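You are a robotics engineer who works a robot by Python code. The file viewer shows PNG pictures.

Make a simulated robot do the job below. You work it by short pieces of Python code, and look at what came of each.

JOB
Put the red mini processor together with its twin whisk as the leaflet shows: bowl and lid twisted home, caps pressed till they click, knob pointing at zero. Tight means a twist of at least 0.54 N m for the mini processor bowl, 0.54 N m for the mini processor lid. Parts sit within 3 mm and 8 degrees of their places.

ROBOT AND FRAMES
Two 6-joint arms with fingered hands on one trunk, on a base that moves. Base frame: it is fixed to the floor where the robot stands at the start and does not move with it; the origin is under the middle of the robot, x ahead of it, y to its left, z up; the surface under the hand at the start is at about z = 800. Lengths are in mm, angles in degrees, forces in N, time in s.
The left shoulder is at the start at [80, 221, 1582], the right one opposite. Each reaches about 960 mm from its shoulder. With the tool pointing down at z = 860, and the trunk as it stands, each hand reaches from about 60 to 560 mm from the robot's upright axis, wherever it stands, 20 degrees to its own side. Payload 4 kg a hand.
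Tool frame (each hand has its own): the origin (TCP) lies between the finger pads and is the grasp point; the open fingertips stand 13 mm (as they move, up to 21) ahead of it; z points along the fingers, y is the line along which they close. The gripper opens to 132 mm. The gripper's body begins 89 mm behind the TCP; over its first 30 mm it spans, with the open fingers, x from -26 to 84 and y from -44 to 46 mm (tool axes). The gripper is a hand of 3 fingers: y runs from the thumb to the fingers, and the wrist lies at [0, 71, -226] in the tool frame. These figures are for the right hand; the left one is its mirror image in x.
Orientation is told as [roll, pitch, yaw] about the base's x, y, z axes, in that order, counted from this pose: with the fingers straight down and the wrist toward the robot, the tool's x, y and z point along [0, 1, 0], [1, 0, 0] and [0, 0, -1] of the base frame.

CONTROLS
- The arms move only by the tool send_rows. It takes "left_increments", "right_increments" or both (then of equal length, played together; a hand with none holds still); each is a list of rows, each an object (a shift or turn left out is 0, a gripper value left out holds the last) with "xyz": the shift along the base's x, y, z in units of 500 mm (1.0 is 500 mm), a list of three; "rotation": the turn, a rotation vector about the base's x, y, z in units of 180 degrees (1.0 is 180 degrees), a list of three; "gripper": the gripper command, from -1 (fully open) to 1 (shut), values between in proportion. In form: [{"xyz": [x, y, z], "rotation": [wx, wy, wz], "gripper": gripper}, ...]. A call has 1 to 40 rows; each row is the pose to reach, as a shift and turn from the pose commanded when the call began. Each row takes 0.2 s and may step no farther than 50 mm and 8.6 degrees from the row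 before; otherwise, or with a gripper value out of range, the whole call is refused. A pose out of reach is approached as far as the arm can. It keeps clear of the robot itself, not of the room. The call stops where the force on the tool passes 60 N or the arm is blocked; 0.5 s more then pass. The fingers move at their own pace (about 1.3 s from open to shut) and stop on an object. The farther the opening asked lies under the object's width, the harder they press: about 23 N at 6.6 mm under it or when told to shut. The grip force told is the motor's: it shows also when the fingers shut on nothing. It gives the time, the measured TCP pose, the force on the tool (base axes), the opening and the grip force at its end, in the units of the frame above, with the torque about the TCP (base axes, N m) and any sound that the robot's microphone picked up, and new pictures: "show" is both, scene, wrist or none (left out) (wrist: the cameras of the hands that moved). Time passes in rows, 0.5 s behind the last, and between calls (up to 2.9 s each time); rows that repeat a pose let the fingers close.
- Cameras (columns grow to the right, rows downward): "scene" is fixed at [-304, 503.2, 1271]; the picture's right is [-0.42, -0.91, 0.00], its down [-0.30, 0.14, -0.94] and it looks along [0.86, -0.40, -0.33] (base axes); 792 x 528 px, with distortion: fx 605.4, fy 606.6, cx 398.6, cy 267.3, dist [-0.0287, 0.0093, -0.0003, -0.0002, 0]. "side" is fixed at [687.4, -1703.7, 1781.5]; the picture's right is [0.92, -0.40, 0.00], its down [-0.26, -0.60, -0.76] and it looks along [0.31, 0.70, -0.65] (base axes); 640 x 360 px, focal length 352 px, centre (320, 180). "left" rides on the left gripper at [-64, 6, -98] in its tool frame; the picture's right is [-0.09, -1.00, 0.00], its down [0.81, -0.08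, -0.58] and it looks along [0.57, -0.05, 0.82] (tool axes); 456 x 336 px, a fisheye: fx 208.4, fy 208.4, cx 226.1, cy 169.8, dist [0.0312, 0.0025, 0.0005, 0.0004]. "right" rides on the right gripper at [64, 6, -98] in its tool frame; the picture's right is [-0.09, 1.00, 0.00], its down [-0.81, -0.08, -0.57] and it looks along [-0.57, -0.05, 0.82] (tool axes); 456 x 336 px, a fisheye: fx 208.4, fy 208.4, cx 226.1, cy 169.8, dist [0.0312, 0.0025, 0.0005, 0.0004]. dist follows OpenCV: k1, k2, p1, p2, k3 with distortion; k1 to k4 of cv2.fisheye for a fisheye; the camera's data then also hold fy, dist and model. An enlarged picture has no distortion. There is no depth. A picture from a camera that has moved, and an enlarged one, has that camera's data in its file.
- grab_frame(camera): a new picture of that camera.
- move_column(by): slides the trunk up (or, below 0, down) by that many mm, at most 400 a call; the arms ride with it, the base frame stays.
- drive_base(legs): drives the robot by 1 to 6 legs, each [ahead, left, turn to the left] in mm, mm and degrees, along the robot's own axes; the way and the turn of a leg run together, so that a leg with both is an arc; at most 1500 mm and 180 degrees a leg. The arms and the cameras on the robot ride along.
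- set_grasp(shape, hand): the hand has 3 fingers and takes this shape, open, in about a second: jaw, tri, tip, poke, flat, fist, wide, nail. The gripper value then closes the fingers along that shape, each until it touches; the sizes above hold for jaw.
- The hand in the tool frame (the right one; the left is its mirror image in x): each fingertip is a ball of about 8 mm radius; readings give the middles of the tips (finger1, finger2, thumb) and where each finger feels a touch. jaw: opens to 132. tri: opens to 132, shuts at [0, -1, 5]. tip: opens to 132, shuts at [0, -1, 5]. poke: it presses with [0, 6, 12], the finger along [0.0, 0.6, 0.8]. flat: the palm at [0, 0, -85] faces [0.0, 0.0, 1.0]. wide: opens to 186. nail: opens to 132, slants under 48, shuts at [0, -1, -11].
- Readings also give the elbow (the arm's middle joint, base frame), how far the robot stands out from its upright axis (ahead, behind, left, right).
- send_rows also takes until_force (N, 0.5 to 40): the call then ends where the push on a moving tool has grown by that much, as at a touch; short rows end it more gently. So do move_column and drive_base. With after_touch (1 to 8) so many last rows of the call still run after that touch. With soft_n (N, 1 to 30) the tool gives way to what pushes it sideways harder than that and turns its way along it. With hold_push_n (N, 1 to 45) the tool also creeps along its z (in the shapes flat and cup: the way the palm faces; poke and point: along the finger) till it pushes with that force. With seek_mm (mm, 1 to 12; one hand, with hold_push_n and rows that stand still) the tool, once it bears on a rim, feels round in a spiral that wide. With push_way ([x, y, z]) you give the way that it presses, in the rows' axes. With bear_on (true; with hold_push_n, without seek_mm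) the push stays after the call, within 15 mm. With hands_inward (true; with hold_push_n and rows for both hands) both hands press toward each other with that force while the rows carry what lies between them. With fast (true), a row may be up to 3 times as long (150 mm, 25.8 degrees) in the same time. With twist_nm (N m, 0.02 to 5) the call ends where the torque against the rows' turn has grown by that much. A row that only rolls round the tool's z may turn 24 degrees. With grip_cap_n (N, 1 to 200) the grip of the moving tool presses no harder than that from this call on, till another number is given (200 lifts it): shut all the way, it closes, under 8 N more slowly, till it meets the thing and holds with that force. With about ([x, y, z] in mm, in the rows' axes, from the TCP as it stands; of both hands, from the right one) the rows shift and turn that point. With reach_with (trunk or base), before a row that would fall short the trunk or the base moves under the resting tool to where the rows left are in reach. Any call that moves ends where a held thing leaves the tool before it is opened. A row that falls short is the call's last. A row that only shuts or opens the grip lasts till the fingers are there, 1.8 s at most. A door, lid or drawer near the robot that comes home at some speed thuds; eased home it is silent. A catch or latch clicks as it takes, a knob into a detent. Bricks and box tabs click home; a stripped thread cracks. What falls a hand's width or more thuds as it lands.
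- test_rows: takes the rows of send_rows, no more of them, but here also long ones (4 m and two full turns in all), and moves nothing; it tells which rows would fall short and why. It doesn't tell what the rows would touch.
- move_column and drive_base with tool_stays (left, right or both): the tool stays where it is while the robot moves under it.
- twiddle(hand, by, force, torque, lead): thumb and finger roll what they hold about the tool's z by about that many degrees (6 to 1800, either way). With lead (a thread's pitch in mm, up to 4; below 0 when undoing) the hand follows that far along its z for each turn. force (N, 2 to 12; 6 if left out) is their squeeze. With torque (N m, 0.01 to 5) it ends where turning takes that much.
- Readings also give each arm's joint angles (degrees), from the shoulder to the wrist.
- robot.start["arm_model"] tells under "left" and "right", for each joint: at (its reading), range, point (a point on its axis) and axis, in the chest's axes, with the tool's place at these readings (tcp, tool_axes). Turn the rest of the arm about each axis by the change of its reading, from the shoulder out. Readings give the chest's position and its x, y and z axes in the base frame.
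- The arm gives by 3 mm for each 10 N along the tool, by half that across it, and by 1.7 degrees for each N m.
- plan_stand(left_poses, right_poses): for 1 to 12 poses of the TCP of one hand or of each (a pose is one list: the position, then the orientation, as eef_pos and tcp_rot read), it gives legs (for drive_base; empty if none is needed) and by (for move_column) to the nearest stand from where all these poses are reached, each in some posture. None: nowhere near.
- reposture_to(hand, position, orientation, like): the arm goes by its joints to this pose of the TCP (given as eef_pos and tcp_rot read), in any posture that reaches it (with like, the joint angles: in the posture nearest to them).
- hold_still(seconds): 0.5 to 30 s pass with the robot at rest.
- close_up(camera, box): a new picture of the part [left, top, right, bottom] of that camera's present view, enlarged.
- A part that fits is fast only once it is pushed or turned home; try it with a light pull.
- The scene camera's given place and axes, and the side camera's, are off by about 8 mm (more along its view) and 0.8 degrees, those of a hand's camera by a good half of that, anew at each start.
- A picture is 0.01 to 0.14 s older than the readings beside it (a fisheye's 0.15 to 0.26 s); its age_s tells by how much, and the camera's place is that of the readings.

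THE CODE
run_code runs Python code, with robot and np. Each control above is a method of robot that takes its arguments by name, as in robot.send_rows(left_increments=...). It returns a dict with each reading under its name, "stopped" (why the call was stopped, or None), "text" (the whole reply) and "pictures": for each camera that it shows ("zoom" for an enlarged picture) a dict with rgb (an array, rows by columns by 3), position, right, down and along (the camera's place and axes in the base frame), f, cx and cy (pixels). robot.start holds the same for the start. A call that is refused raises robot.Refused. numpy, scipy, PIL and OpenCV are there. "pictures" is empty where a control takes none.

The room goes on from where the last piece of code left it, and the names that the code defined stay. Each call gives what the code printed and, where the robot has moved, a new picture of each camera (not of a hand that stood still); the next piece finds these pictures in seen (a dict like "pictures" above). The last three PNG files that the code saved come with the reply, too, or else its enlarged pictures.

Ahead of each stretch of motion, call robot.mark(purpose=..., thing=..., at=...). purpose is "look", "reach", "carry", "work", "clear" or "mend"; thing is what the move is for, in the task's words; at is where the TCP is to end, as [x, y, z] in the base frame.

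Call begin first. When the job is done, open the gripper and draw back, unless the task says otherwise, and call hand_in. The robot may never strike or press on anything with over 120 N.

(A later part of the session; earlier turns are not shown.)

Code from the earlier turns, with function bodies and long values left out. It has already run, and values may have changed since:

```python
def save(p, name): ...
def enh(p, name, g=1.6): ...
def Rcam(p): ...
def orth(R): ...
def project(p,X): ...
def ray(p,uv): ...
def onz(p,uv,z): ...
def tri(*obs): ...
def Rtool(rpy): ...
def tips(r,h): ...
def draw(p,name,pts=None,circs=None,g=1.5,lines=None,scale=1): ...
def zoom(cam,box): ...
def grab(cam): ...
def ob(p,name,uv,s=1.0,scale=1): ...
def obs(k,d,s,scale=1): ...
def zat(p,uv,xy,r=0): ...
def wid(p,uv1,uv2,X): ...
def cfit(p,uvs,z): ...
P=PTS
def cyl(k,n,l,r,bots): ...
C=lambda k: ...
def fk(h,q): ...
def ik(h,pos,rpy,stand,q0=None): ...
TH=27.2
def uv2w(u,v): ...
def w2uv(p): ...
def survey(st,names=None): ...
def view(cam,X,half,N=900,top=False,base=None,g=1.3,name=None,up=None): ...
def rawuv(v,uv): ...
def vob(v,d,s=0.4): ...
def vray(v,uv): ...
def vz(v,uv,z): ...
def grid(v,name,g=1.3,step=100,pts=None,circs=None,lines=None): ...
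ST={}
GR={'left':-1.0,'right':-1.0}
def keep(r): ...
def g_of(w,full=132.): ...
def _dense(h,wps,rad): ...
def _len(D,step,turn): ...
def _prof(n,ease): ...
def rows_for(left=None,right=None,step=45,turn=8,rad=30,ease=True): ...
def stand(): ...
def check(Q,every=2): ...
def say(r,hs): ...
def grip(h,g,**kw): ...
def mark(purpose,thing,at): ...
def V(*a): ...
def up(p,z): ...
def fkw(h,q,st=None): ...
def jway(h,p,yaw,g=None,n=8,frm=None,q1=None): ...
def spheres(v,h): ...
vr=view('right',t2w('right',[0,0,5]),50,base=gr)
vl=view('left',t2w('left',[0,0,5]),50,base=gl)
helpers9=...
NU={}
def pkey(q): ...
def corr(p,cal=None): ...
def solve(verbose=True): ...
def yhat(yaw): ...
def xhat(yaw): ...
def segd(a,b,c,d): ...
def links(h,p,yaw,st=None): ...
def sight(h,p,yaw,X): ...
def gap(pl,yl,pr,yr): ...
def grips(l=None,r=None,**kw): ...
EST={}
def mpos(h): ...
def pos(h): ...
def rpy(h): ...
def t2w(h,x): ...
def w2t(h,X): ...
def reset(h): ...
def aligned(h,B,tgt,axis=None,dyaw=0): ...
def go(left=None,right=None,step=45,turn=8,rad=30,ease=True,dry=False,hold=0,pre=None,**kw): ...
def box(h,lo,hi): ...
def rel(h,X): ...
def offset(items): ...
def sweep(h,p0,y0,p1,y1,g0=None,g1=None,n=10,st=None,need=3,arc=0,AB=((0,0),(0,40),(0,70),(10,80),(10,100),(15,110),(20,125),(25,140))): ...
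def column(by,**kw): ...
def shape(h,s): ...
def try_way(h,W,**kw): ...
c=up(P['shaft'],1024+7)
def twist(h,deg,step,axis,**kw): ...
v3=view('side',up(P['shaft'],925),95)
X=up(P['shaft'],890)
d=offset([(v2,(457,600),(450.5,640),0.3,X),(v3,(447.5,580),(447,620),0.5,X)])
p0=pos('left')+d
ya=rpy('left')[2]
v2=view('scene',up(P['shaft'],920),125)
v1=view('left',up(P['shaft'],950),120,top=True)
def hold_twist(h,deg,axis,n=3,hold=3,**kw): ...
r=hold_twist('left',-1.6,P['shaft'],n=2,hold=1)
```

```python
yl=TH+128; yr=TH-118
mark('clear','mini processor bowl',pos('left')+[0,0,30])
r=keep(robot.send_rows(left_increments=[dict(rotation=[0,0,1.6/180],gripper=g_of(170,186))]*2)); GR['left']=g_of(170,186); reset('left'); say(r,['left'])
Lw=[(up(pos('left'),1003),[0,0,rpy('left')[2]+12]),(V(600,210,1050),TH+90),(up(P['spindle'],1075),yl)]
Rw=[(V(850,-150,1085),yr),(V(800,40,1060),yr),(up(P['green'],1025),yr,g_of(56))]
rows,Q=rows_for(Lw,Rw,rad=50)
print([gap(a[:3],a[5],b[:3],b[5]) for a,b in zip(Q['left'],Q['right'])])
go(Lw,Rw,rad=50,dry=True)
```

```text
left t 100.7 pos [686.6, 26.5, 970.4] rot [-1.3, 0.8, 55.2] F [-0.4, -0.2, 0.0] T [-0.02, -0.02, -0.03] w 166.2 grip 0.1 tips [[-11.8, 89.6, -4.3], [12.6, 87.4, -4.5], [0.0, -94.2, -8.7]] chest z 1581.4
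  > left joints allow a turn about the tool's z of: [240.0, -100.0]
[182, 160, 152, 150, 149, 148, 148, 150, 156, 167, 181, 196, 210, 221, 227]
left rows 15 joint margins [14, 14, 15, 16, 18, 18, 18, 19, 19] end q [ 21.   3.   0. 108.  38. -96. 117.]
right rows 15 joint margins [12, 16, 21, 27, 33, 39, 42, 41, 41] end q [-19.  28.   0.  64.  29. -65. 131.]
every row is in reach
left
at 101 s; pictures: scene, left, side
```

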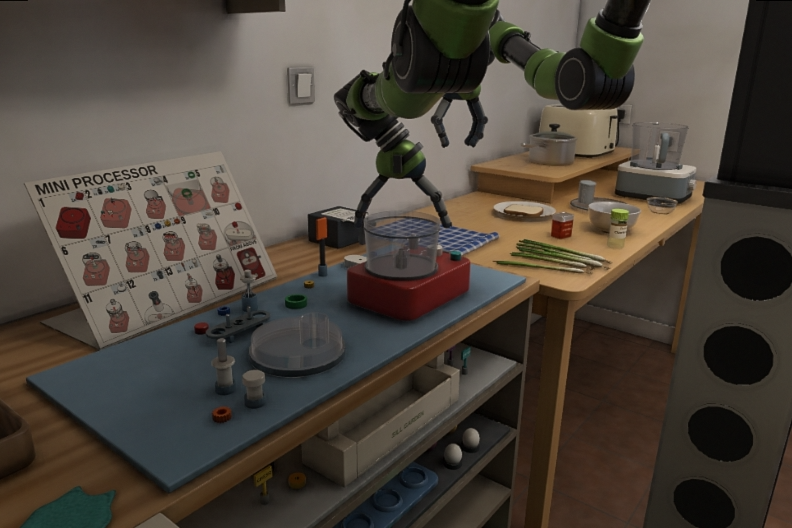

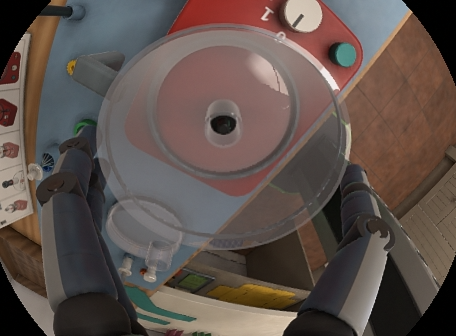

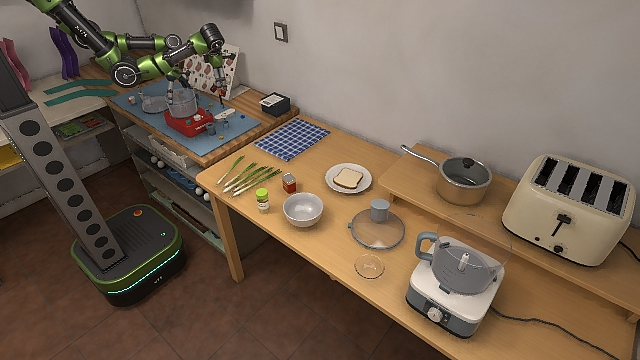

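```python
Lw[0]=(up(pos('left'),1010),[0,0,rpy('left')[2]+8])
mark('reach','green ring and spindle',up(P['green'],1025))
r=go(Lw,Rw,rad=50)
r=shape('left','jaw')
mark('reach','green ring and spindle',up(P['green'],885))
r=column(-140)
gr=grab('right'); gl=grab('left')
v1=view('right',P['green'],50,base=gr,top=True); grid(v1,'z1.png',pts=[P['green']])
v2=view('left',P['spindle']-[0,0,30],60,base=gl); grid(v2,'z2.png',pts=[P['spindle'],P['pusher'],P['orange']])
v3=view('scene',t2w('right',[0,0,-30]),85); grid(v3,'z3.png',pts=list(tips(ST,'right'))+[t2w('right',[0,y,z]) for y in(-70,-60,0,60,70) for z in(-45,-30)],g=1.8)
```

```text
(left est [ 488.7  400.4 1075.8] meas-plan [0.8 0.8 2.4] [-0.1  0.1 -0.1] )
  (right est [ 750.6  219.1 1025. ] meas-plan [ 0.3  1.4 -0.1] [ 0.  -0.1  0.1] )
left t 105.2 pos [489.2, 401.0, 1077.4] rot [-0.1, 0.1, 155.1] F [0.1, 0.1, 0.6] T [0.01, 0.01, 0.02] w 171.1 grip 0.1 tips [[-12.2, 93.0, -7.1], [11.9, 93.1, -6.6], [0.8, -94.7, -9.2]] chest z 1581.7
right t 105.2 pos [750.8, 220.0, 1024.9] rot [0.0, -0.1, -90.7] F [0.0, 0.2, -0.2] T [0.03, 0.0, -0.01] w 55.2 grip 0.0 tips [[11.5, 35.0, 5.5], [-11.9, 35.7, 5.9], [0.7, -37.0, 4.2]] chest z 1581.7
  > left joints allow a turn about the tool's z of: [30.0, -50.0]
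  > right joints allow a turn about the tool's z of: [30.0, -80.0]
left t 106.1 pos [489.2, 400.9, 1077.4] rot [-0.1, 0.1, 155.1] F [0.0, 0.7, 0.2] T [0.01, 0.01, 0.01] w 132.0 grip 0.1 tips [[-12.1, 75.4, 4.6], [12.1, 75.7, 5.2], [0.2, -76.0, 4.0]] chest z 1581.7
left t 108.2 pos [488.9, 403.2, 937.5] rot [-0.2, 0.1, 155.1] F [-0.6, 0.0, 0.9] T [-0.05, 0.0, 0.0] w 132.0 grip 0.0 tips [[-11.9, 74.3, 5.2], [12.5, 73.6, 4.9], [-0.5, -75.7, 4.1]] chest z 1441.5
right t 108.2 pos [750.4, 218.8, 885.2] rot [0.0, -0.1, -90.7] F [0.2, -0.4, -0.1] T [0.0, -0.02, -0.01] w 55.2 grip 0.1 tips [[11.5, 35.0, 5.5], [-11.9, 35.7, 5.9], [0.7, -37.0, 4.2]] chest z 1441.5
at 108 s; pictures: scene, right, left, side, z1.png, z2.png, z3.png
```

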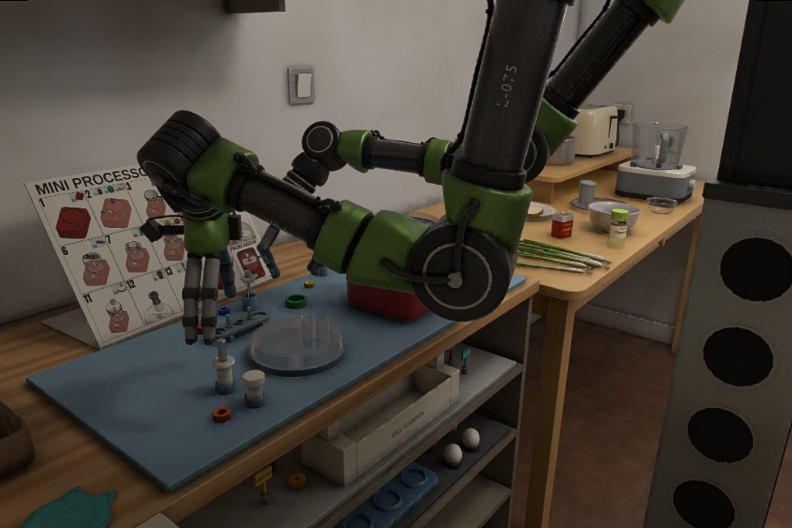

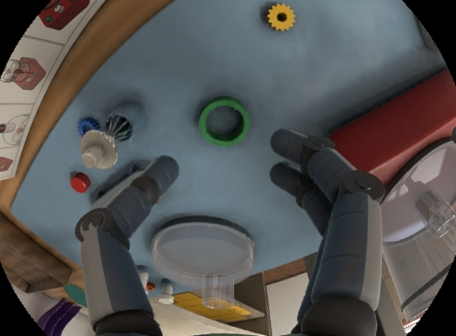

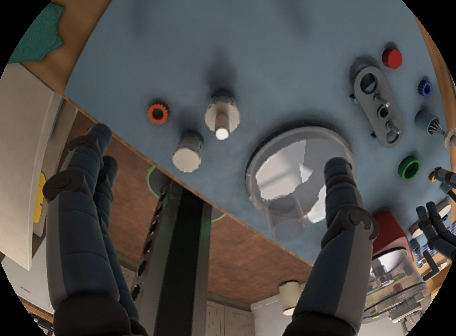

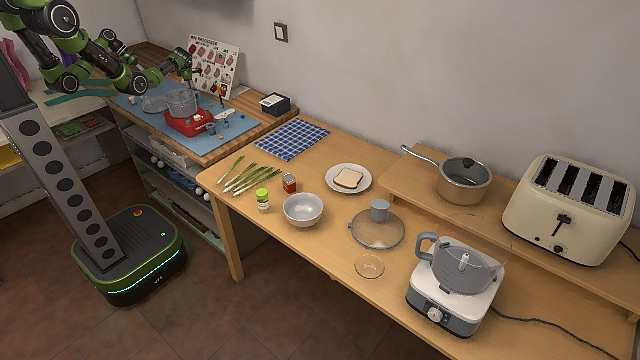

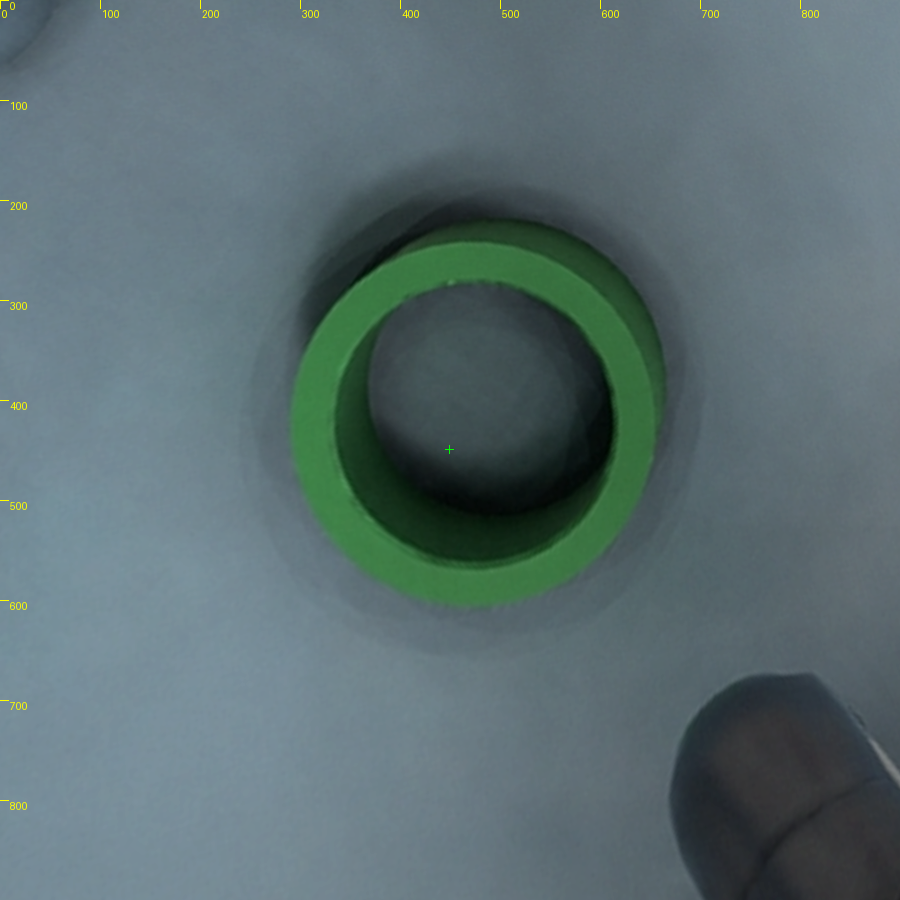

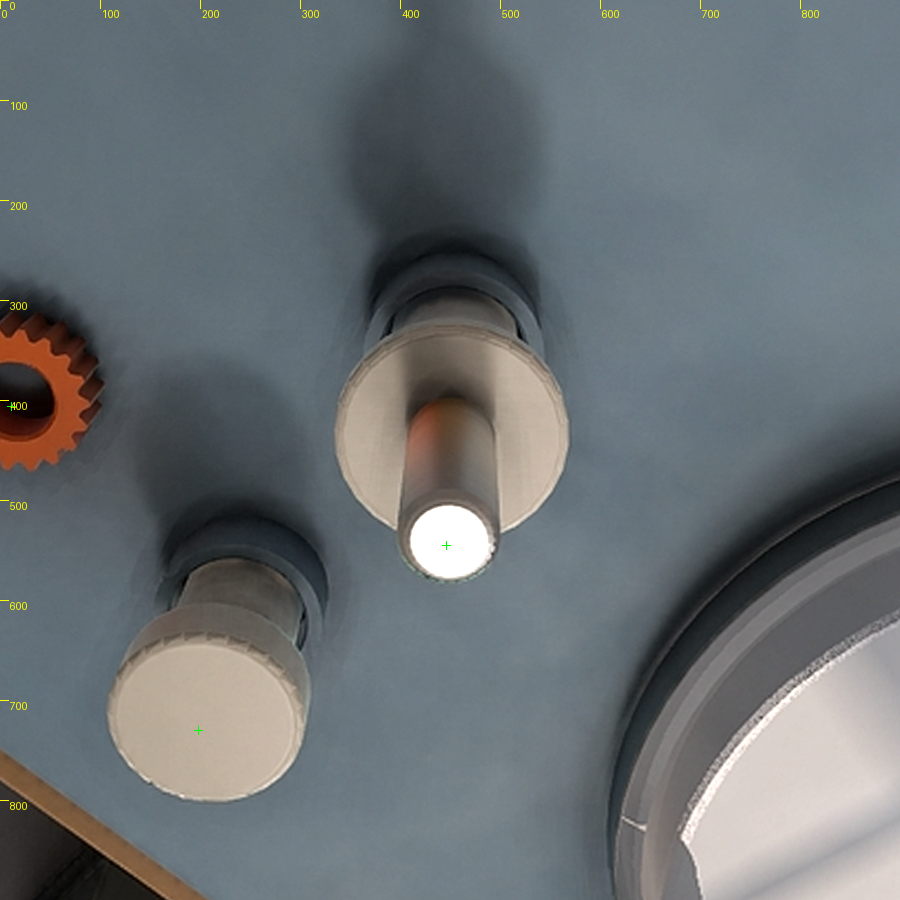

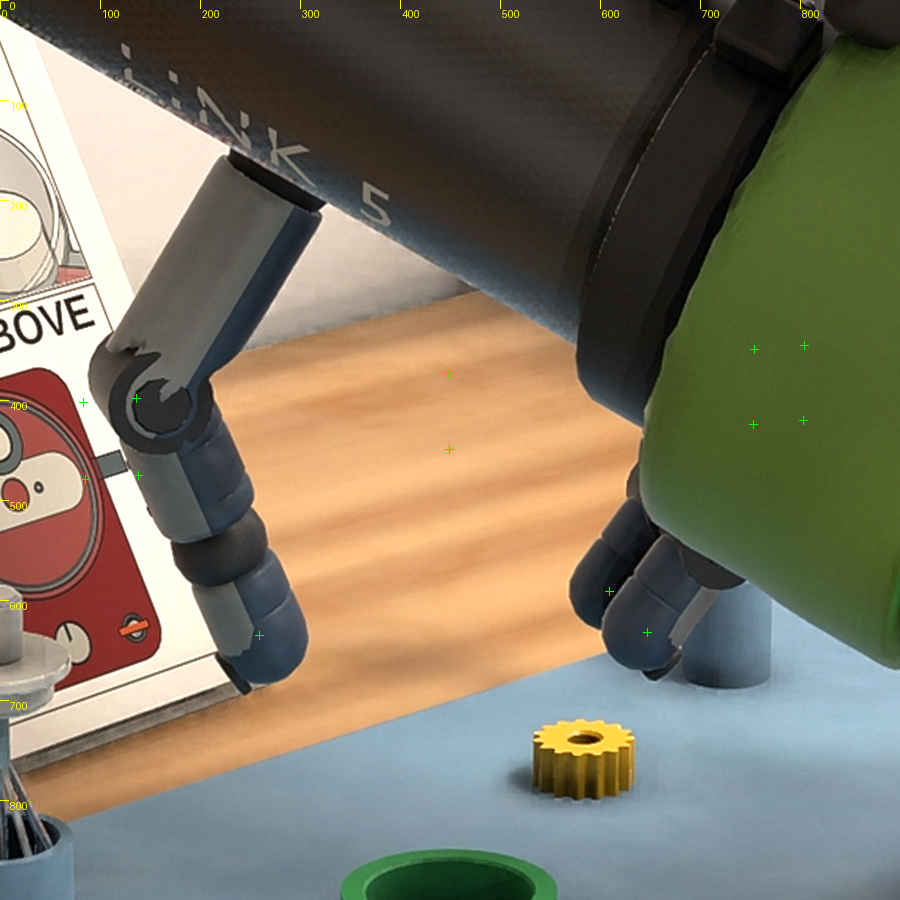

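```python
va=view('right',P['yel1'],30,base=gr,top=True); grid(va,'z1.png',pts=[P['yel1']])
vb=view('right',V(750,330,850),70,base=gr); grid(vb,'z2.png',pts=[P['whisk1'],P['redcap']])
vc=view('side',V(770,230,835),100); grid(vc,'z3.png',pts=[P['whisk1'],P['green'],P['yel1']]+list(tips(ST,'right')))
```

```text
at 108 s; pictures: z1.png, z2.png, z3.png
```

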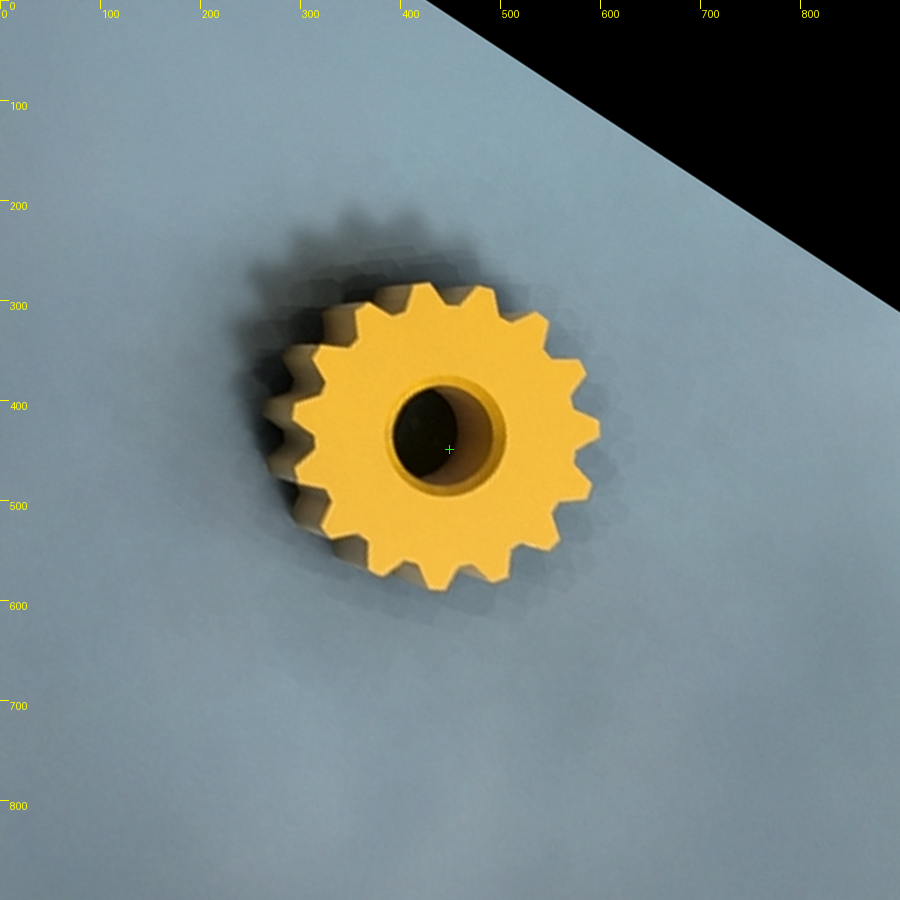

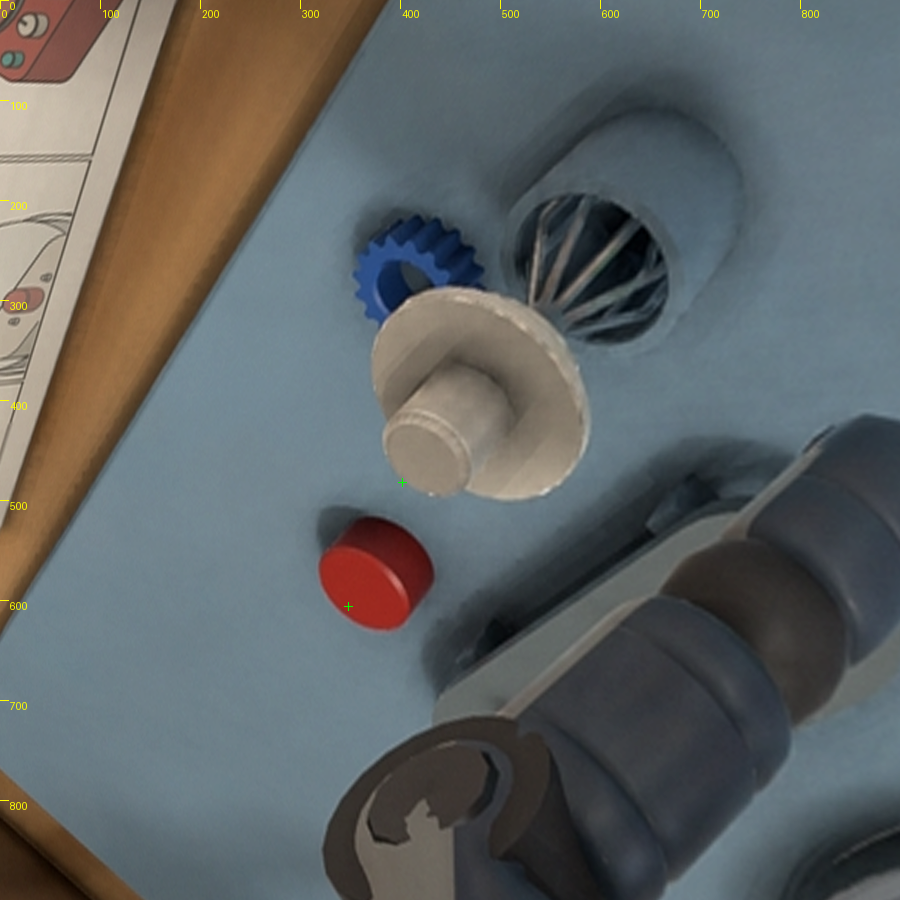

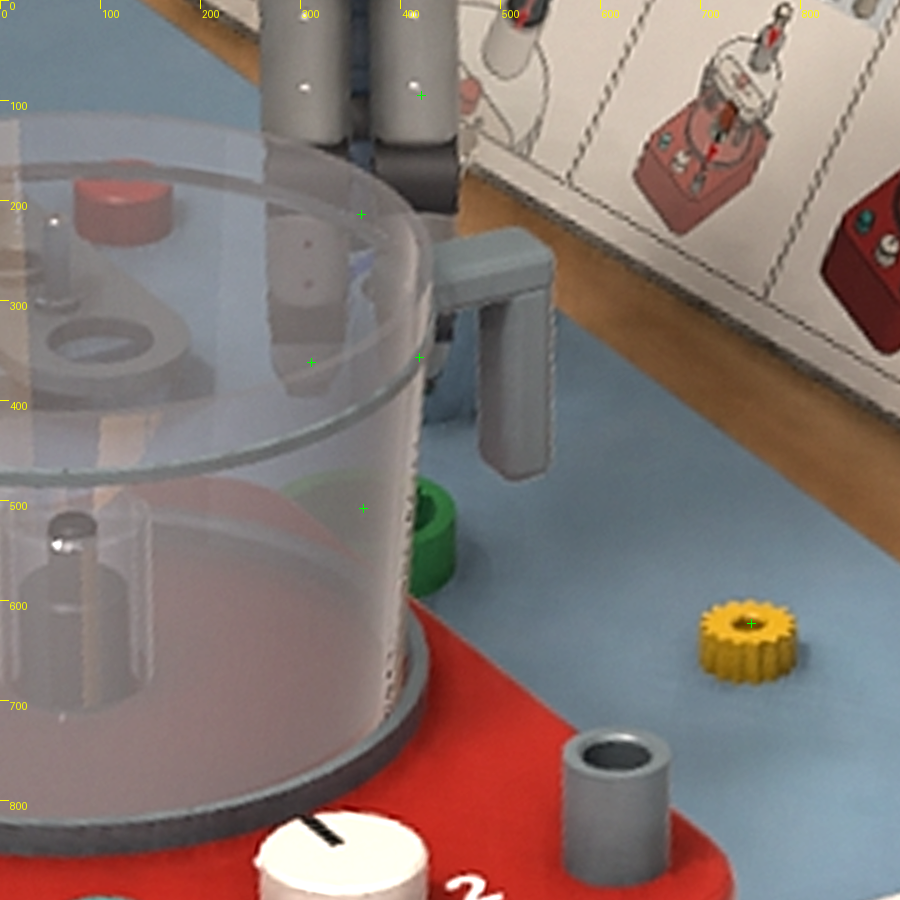

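```python
NSIG={}
src=helpers9.replace('NU={}\n','').replace("TOOLPT={}","pass").replace('x[nn:]/0.6','x[nn:]/np.concatenate([NSIG.get(k,[.9,.9,1.0]) for k in keys])')
exec(src)
for v in (v1,v2,vr,vl): NSIG[pkey(v['raw'])]=[.9,.9,5]
vob(v1,dict(green=(473,423)),0.25); vob(va,dict(yel1=(446,436)),0.25); vob(vb,dict(whisk1=(426,457),redcap=(365,587),blue1=(405,287)),0.35)
vob(v2,dict(spindle=(449,541),pusher=(206,720),orange=(17,402)),0.35); vob(vc,dict(yel1=(748,622)),0.6)
obs('c',dict(blue1=(260,256)),0.6)
solve(['green','yel1','whisk1','redcap','blue1','spindle','pusher','orange','shaft','blue2','whisk2','yel2','pin1','pin2','covm','sleeve','spat'])
print(NU[pkey(v1['raw'])],NU[pkey(v2['raw'])],NU[pkey(vr['raw'])],NU[pkey(vl['raw'])])
```

```text
scene [-1.67, -2.18, -3.82, 0.43, -0.39, 0.81] sd [2.29, 2.07, 1.84, 0.1, 0.11, 0.11]
side [-1.94, 4.43, -0.96, -0.04, 0.23, -0.23] sd [3.3, 3.62, 5.21, 0.13, 0.11, 0.12]
left [2.87, -1.29, 1.64, 0.11, 0.04, -0.26] sd [0.68, 0.58, 0.78, 0.2, 0.21, 0.16]
right [0.42, -3.95, -1.64, 0.25, -0.12, -0.42] sd [0.44, 0.43, 0.64, 0.11, 0.11, 0.09]
pose noise [[-0.3, -0.6, 0.1], [1.9, 0.1, 0.2], [0.2, -0.5, 0.2], [-0.5, 0.9, 1.0], [-0.8, 0.5, 5.1], [-0.0, -0.0, 0.3]]
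blue1 [765.3 353.2 820.1] sd [0.8 0.8 1. ] [('ri', 0.2), ('sc', 0.6)]
blue2 [963.5 -31.1 821.7] sd [0.7 0.7 0.8] [('si', 0.1), ('sc', 0.3), ('ri', 0.7), ('ri', 0.1), ('ri', 0.0)]
covm [882.1  14.3 830.9] sd [1.  1.  1.4] [('ri', 0.1), ('ri', 0.3)]
green [751.1 218.3 826. ] sd [0.6 0.5 0.9] [('si', 1.9), ('sc', 0.1), ('ri', 0.3), ('ri', 0.1)]
orange [418.4 417.4 821.4] sd [0.6 0.6 1.1] [('sc', 0.2), ('le', 0.4), ('le', 0.1), ('le', 0.1)]
pin1 [664.5 362.2 850.5] sd [1.3 0.8 1.1] [('si', 1.0), ('sc', 0.2)]
pin2 [685.7 321.5 850.3] sd [1.3 0.8 1.1] [('si', 1.2), ('sc', 0.3)]
pusher [436.7 368.4 854.7] sd [0.7 0.7 1.1] [('sc', 0.2), ('si', 1.1), ('le', 0.3), ('le', 0.2)]
redcap [701.3 401.8 822.8] sd [0.8 0.8 1. ] [('si', 0.2), ('sc', 0.5), ('si', 1.1), ('ri', 0.2)]
shaft [686.6  25.6 897.5] sd [0.4 0.4 0.6] [('si', 0.4), ('sc', 0.1), ('ri', 0.8), ('si', 1.2), ('ri', 0.2), ('ri', 0.1), ('sc', 0.1), ('si', 0.4), ('le', 0.0)]
sleeve [ 785.9 -124.9  862.3] sd [0.5 0.5 0.8] [('ri', 0.4), ('si', 1.5), ('ri', 0.3), ('ri', 0.2), ('ri', 0.1)]
spat [887.1 118.7 939.8] sd [1.1 0.9 1. ] [('si', 0.4), ('sc', 0.1)]
spindle [488.5 399.9 891. ] sd [0.7 0.7 1.1] [('sc', 0.6), ('si', 0.8), ('le', 0.6), ('le', 0.2)]
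whisk1 [766.4 303.9 888.5] sd [0.7 0.7 0.9] [('si', 0.3), ('sc', 0.1), ('si', 1.9), ('ri', 0.1)]
whisk2 [863.4 -89.3 889. ] sd [0.7 0.6 0.7] [('si', 0.9), ('sc', 0.3), ('ri', 0.1), ('ri', 0.1), ('ri', 0.1)]
yel1 [833.1 167.  822.2] sd [0.6 0.6 0.9] [('si', 0.9), ('sc', 0.1), ('ri', 0.2), ('ri', 0.1), ('si', 0.6)]
yel2 [ 816.3 -186.6  821.2] sd [0.7 0.7 0.8] [('ri', 0.2), ('si', 1.5), ('ri', 0.1)]
[-0.8  0.5  5.1] [-0.1  0.1  2.1] [-0.  -0.   0.3] [ 0.2 -0.2 -0.6]
at 108 s; pictures: none, as the robot has not moved
```

```python
gg=up(P['green'],826.7)-1.1*yhat(yr); gs_=up(P['spindle'],847)-2.0*yhat(yl)
mark('reach','green ring and spindle',gg)
r=go([(up(gs_,905),yl,g_of(50)),(gs_,yl,g_of(44))],[(gg,yr,g_of(54))],step=22,rad=10,hold=1)
v1=view('right',P['green'],45,top=True); grid(v1,'z1.png',pts=[P['green']]+list(tips(ST,'right')))
v2=view('left',P['spindle']-[0,0,40],45); grid(v2,'z2.png',pts=[P['spindle']]+list(tips(ST,'left')))
```

```text
(left est [490.1 399.3 847.1] meas-plan [-0.5  0.8  0.4] [-0.1  0.1 -0.1] )
  (right est [750.8 219.2 826.6] meas-plan [-0.7 -0.7 -0.4] [ 0.  -0.1  0.1] )
left t 110.5 pos [489.8, 399.8, 847.4] rot [-0.1, 0.1, 155.1] F [0.3, -0.4, 0.2] T [0.06, -0.02, -0.01] w 44.0 grip 0.0 tips [[-12.5, 28.6, 4.7], [12.1, 30.2, 4.6], [-0.5, -30.7, 3.9]] chest z 1442.2
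right t 110.5 pos [750.4, 218.7, 826.3] rot [0.0, -0.1, -90.7] F [0.4, 0.0, 1.5] T [-0.02, -0.01, 0.01] w 53.9 grip 0.0 tips [[11.5, 35.0, 5.5], [-11.9, 35.7, 5.9], [0.1, -36.8, 4.4]] chest z 1442.2
  > right_touch: [[10.6, 34.1, 14.3], [-11.7, 34.7, 13.8], -]
  > left joints allow a turn about the tool's z of: [50.0, -50.0]
  > right joints allow a turn about the tool's z of: [30.0, -50.0]
at 111 s; pictures: scene, right, left, side, z1.png, z2.png
```

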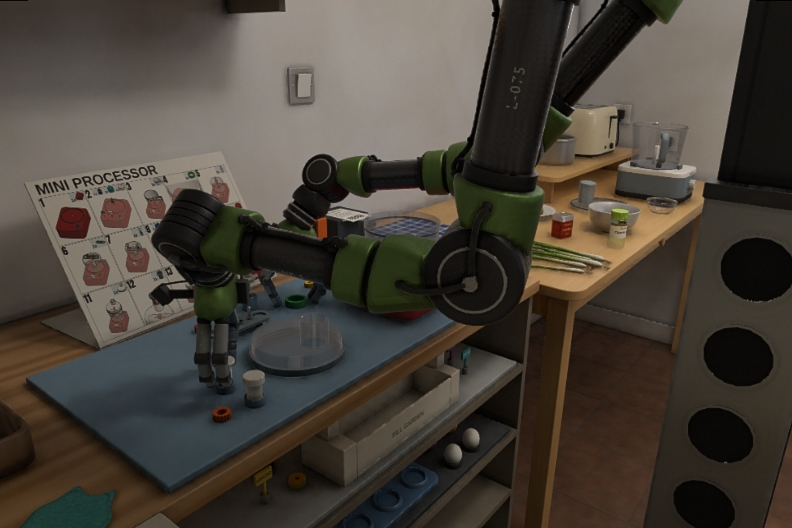

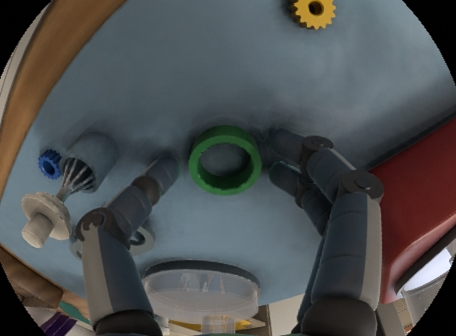

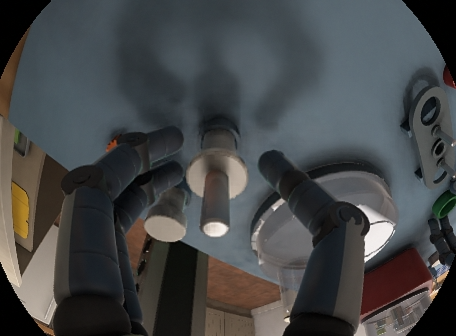

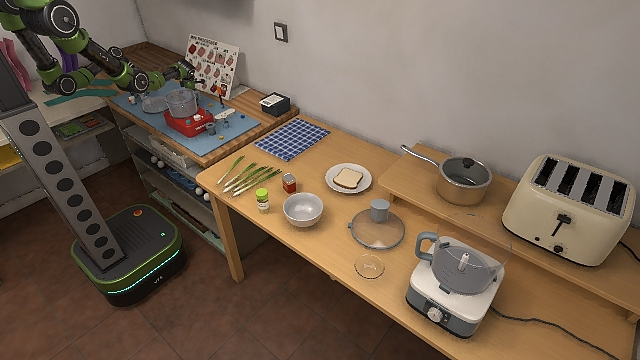

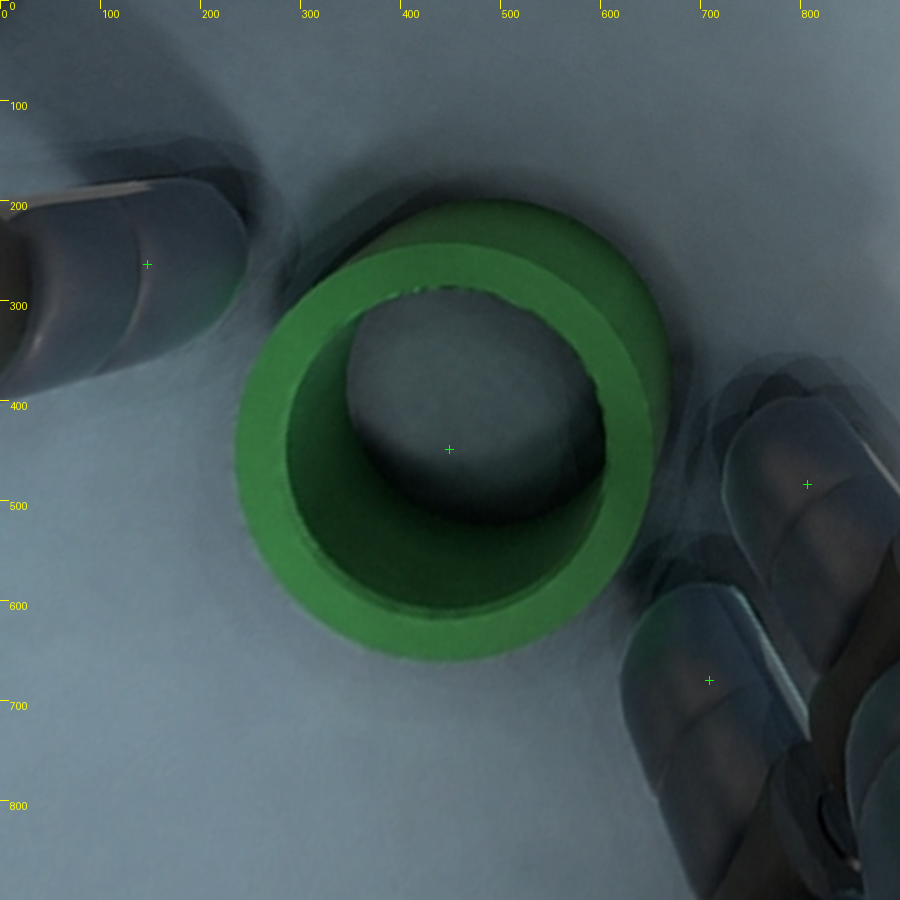

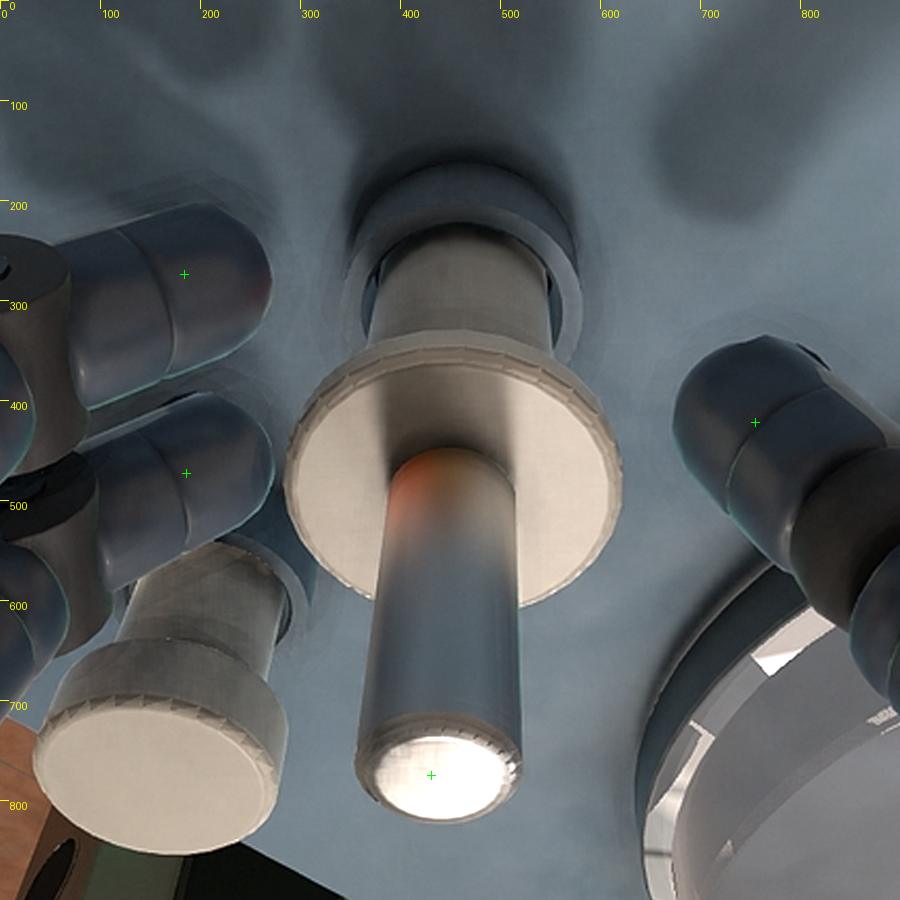

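```python
r=grips(l=g_of(6),r=g_of(28),grip_cap_n=8)
assert r['left_grasp_force']>4 and r['right_grasp_force']>4
tg=up(P['shaft'],947)-1.0*yhat(yr)
Rw=[(up(pos('right'),1008),yr),(up(tg,1008),yr),(tg,yr)]
Lw=[(up(pos('left'),975),yl),(V(535,170,975),TH+105)]
mark('carry','green ring',tg)
r=go(Lw,Rw,rad=28,step=42,hold=1)
v1=view('right',up(P['shaft'],925),45); grid(v1,'z1.png',pts=[P['coupT']])
v2=view('scene',up(P['shaft'],935),80); grid(v2,'z2.png',pts=[P['coupT']],g=1.8)
v3=view('side',up(P['shaft'],935),80); grid(v3,'z3.png',pts=[P['coupT']])
```

```text
left t 111.8 pos [489.8, 399.8, 847.3] rot [-0.1, 0.1, 155.1] F [-0.3, -0.8, 0.1] T [-0.02, -0.03, -0.01] w 16.2 grip 8.1 tips [[-12.1, 15.4, 5.3], [12.0, 15.3, 4.9], [-0.6, -14.4, 2.7]] chest z 1442.2
right t 111.8 pos [750.4, 218.5, 826.2] rot [0.0, -0.1, -90.7] F [0.5, -1.4, 2.0] T [-0.05, 0.04, 0.01] w 35.4 grip 7.6 tips [[12.1, 26.1, 4.5], [-11.0, 26.5, 4.9], [0.1, -24.7, 3.8]] chest z 1442.2
  > left_mean force: [0.11, 0.01, -0.21]
  > left_touch: [[-7.1, 11.1, 4.1], [6.8, 9.8, 3.6], [0.3, -6.4, 3.5]]
  > right_mean force: [-0.02, 0.09, 1.66]
  > right_touch: [[8.9, 21.0, 6.1], [-9.4, 20.6, 5.9], [0.3, -18.8, 4.3]]
  > left joints allow a turn about the tool's z of: [50.0, -50.0]
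  > right joints allow a turn about the tool's z of: [30.0, -50.0]
  (left est [535.2 170.7 974.3] meas-plan [ 0.5  2.1 -1.9] [0.1 0.1 0.1] )
  (right est [686.7  27.1 947.2] meas-plan [0.1 1.4 0.7] [0.  0.  0.1] )
left t 115.7 pos [535.5, 172.1, 973.1] rot [0.1, 0.1, 132.3] F [-0.1, 0.2, 0.1] T [0.0, 0.03, -0.01] w 16.1 grip 8.4 tips [[-12.1, 15.4, 5.3], [12.0, 15.3, 4.9], [-0.6, -14.4, 2.7]] chest z 1442.4
right t 115.7 pos [686.7, 28.0, 947.7] rot [0.0, 0.0, -90.7] F [0.2, 0.4, -0.3] T [0.02, 0.01, -0.01] w 35.1 grip 7.9 tips [[12.1, 26.1, 4.5], [-11.0, 26.5, 4.9], [0.1, -24.7, 3.8]] chest z 1442.4
  > left_touch: [[-7.4, 11.1, 4.1], [6.6, 10.3, 3.5], [-0.6, -6.9, 2.6]]
  > right_touch: [[9.4, 20.1, 4.7], [-8.0, 19.7, 5.9], [-0.3, -18.3, 4.0]]
  > left joints allow a turn about the tool's z of: [30.0, -40.0]
  > right joints allow a turn about the tool's z of: [40.0, -40.0]
at 116 s; pictures: scene, right, left, side, z1.png, z2.png, z3.png
```

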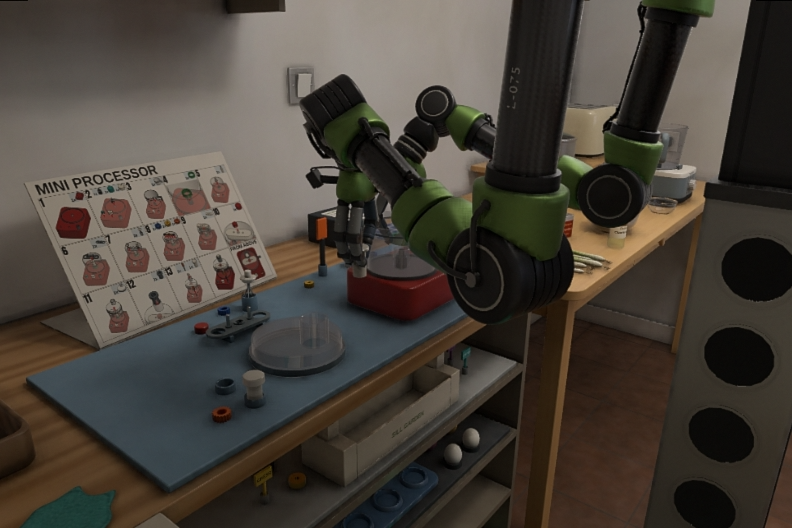

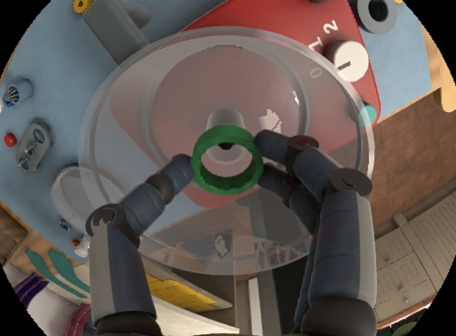

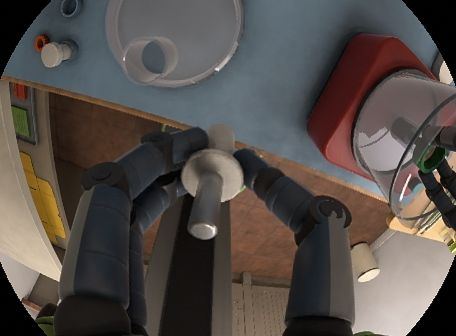

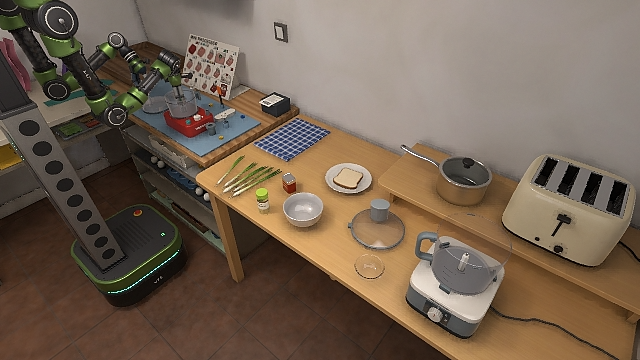

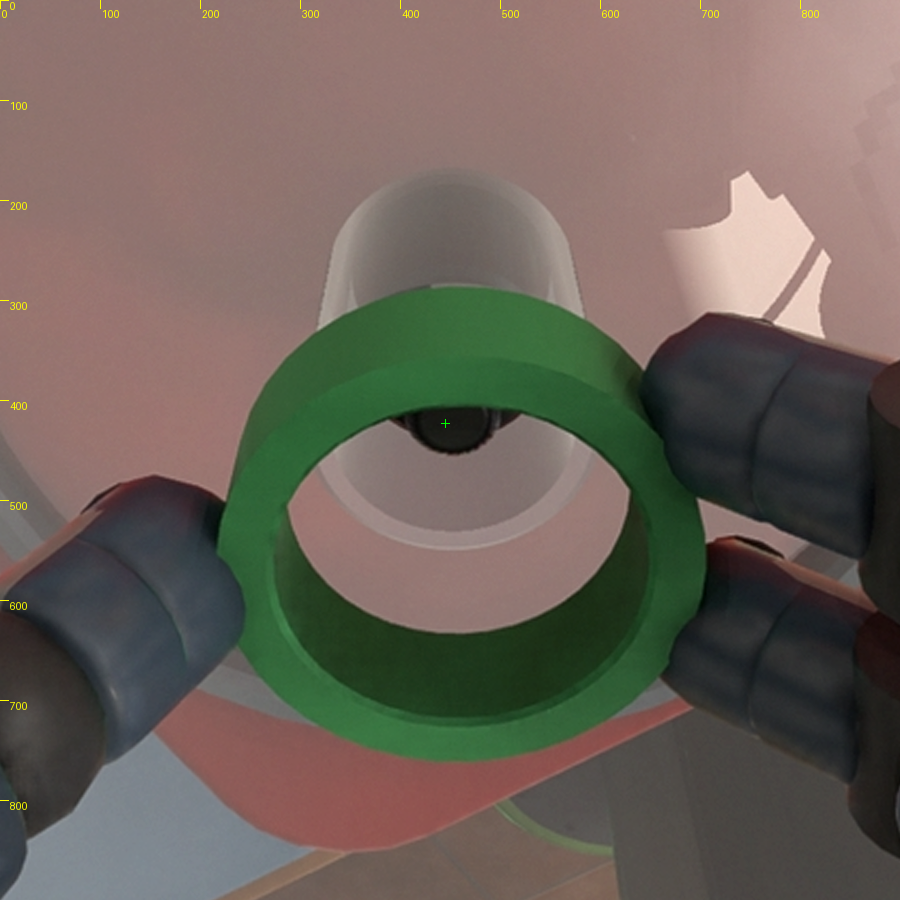

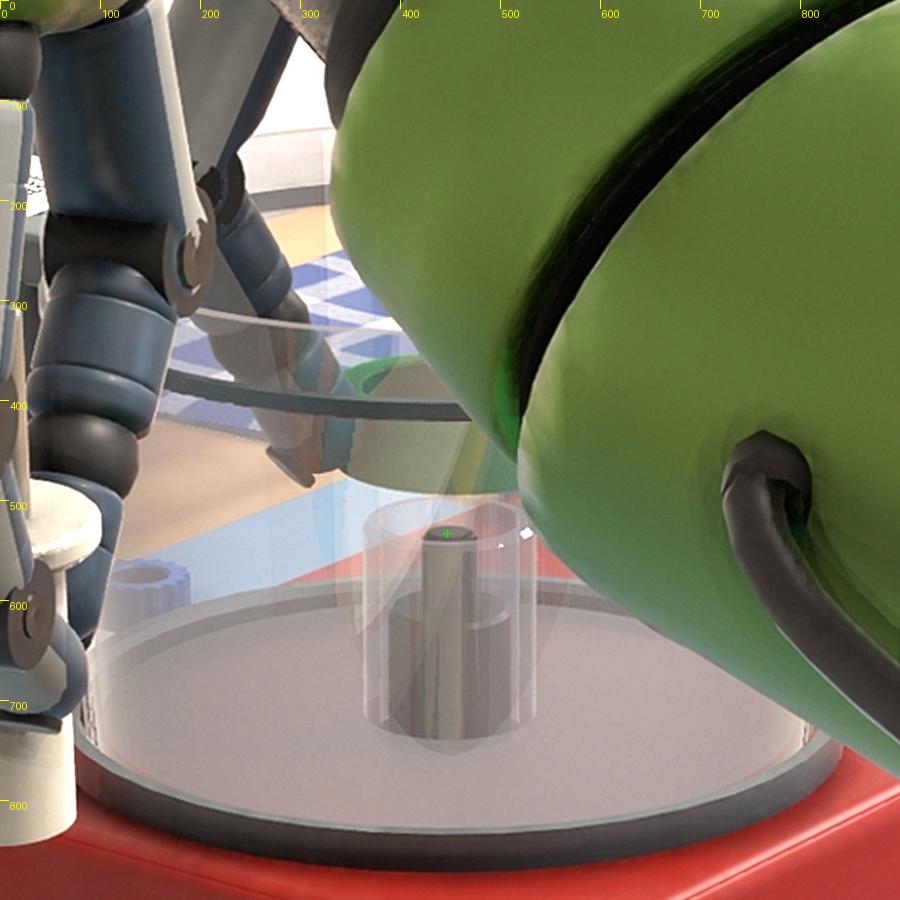

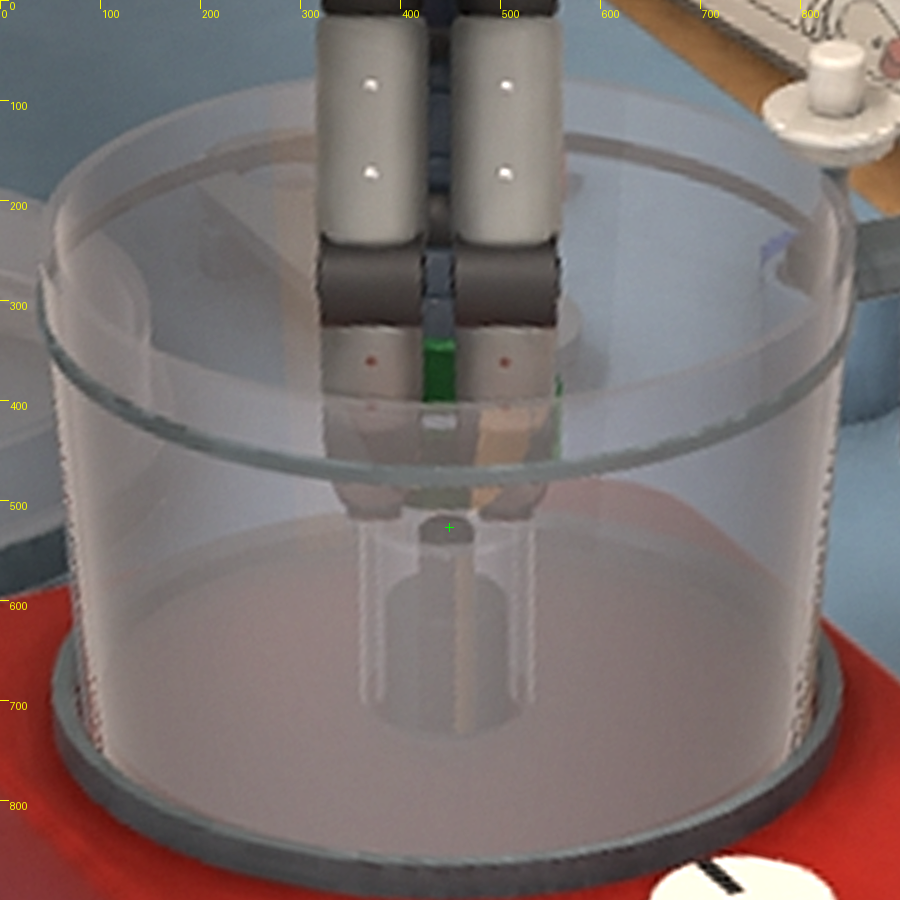

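```python
X=up(P['shaft'],925)
d=offset([(v1,(460,500),(453,420),0.3,X),(v3,(443,440),(447,600),0.5,X)])
p0=pos('right')+d
mark('carry','green ring',up(p0,900))
r=go(right=[(p0-[0,0,6],None),(up(p0,897),None)],step=5,rad=2,ease=False,until_force=5)
v1=view('right',up(P['shaft'],895),85); grid(v1,'z1.png',pts=[P['coupT']])
v2=view('scene',up(P['shaft'],925),80); grid(v2,'z2.png',pts=[P['coupT']],g=1.8)
```

```text
shift [0.7 0.5] residuals [-0.  0.]
  (right off plan by [-0.5  1.   2.3] [ 0.  -0.1  0.1] )
STOPPED: stopped in row 11 (right hand): the force on the tool changed by as much as was asked; the commanded pose now lies on the row's line, as far along as the tool got
right t 118.7 pos [686.9, 28.6, 899.3] rot [0.0, -0.1, -90.7] F [-0.8, 1.1, 0.3] T [0.0, -0.01, -0.02] w 35.1 grip 7.7 tips [[12.1, 26.1, 4.5], [-11.0, 26.5, 4.9], [0.1, -24.7, 3.8]] chest z 1442.3
  > left_touch: [[-6.5, 10.5, 4.7], [7.5, 9.6, 3.7], [0.3, -6.8, 3.3]]
  > right_touch: [[9.1, 20.2, 4.7], [-7.6, 19.9, 5.2], [-0.4, -19.2, 4.6]]
  > right joints allow a turn about the tool's z of: [40.0, -50.0]
  > stopped in row 11 (right hand): the force on the tool changed by as much as was asked; the commanded pose now lies on the row's line, as far along as the tool got
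at 119 s; pictures: scene, right, side, z1.png, z2.png
```

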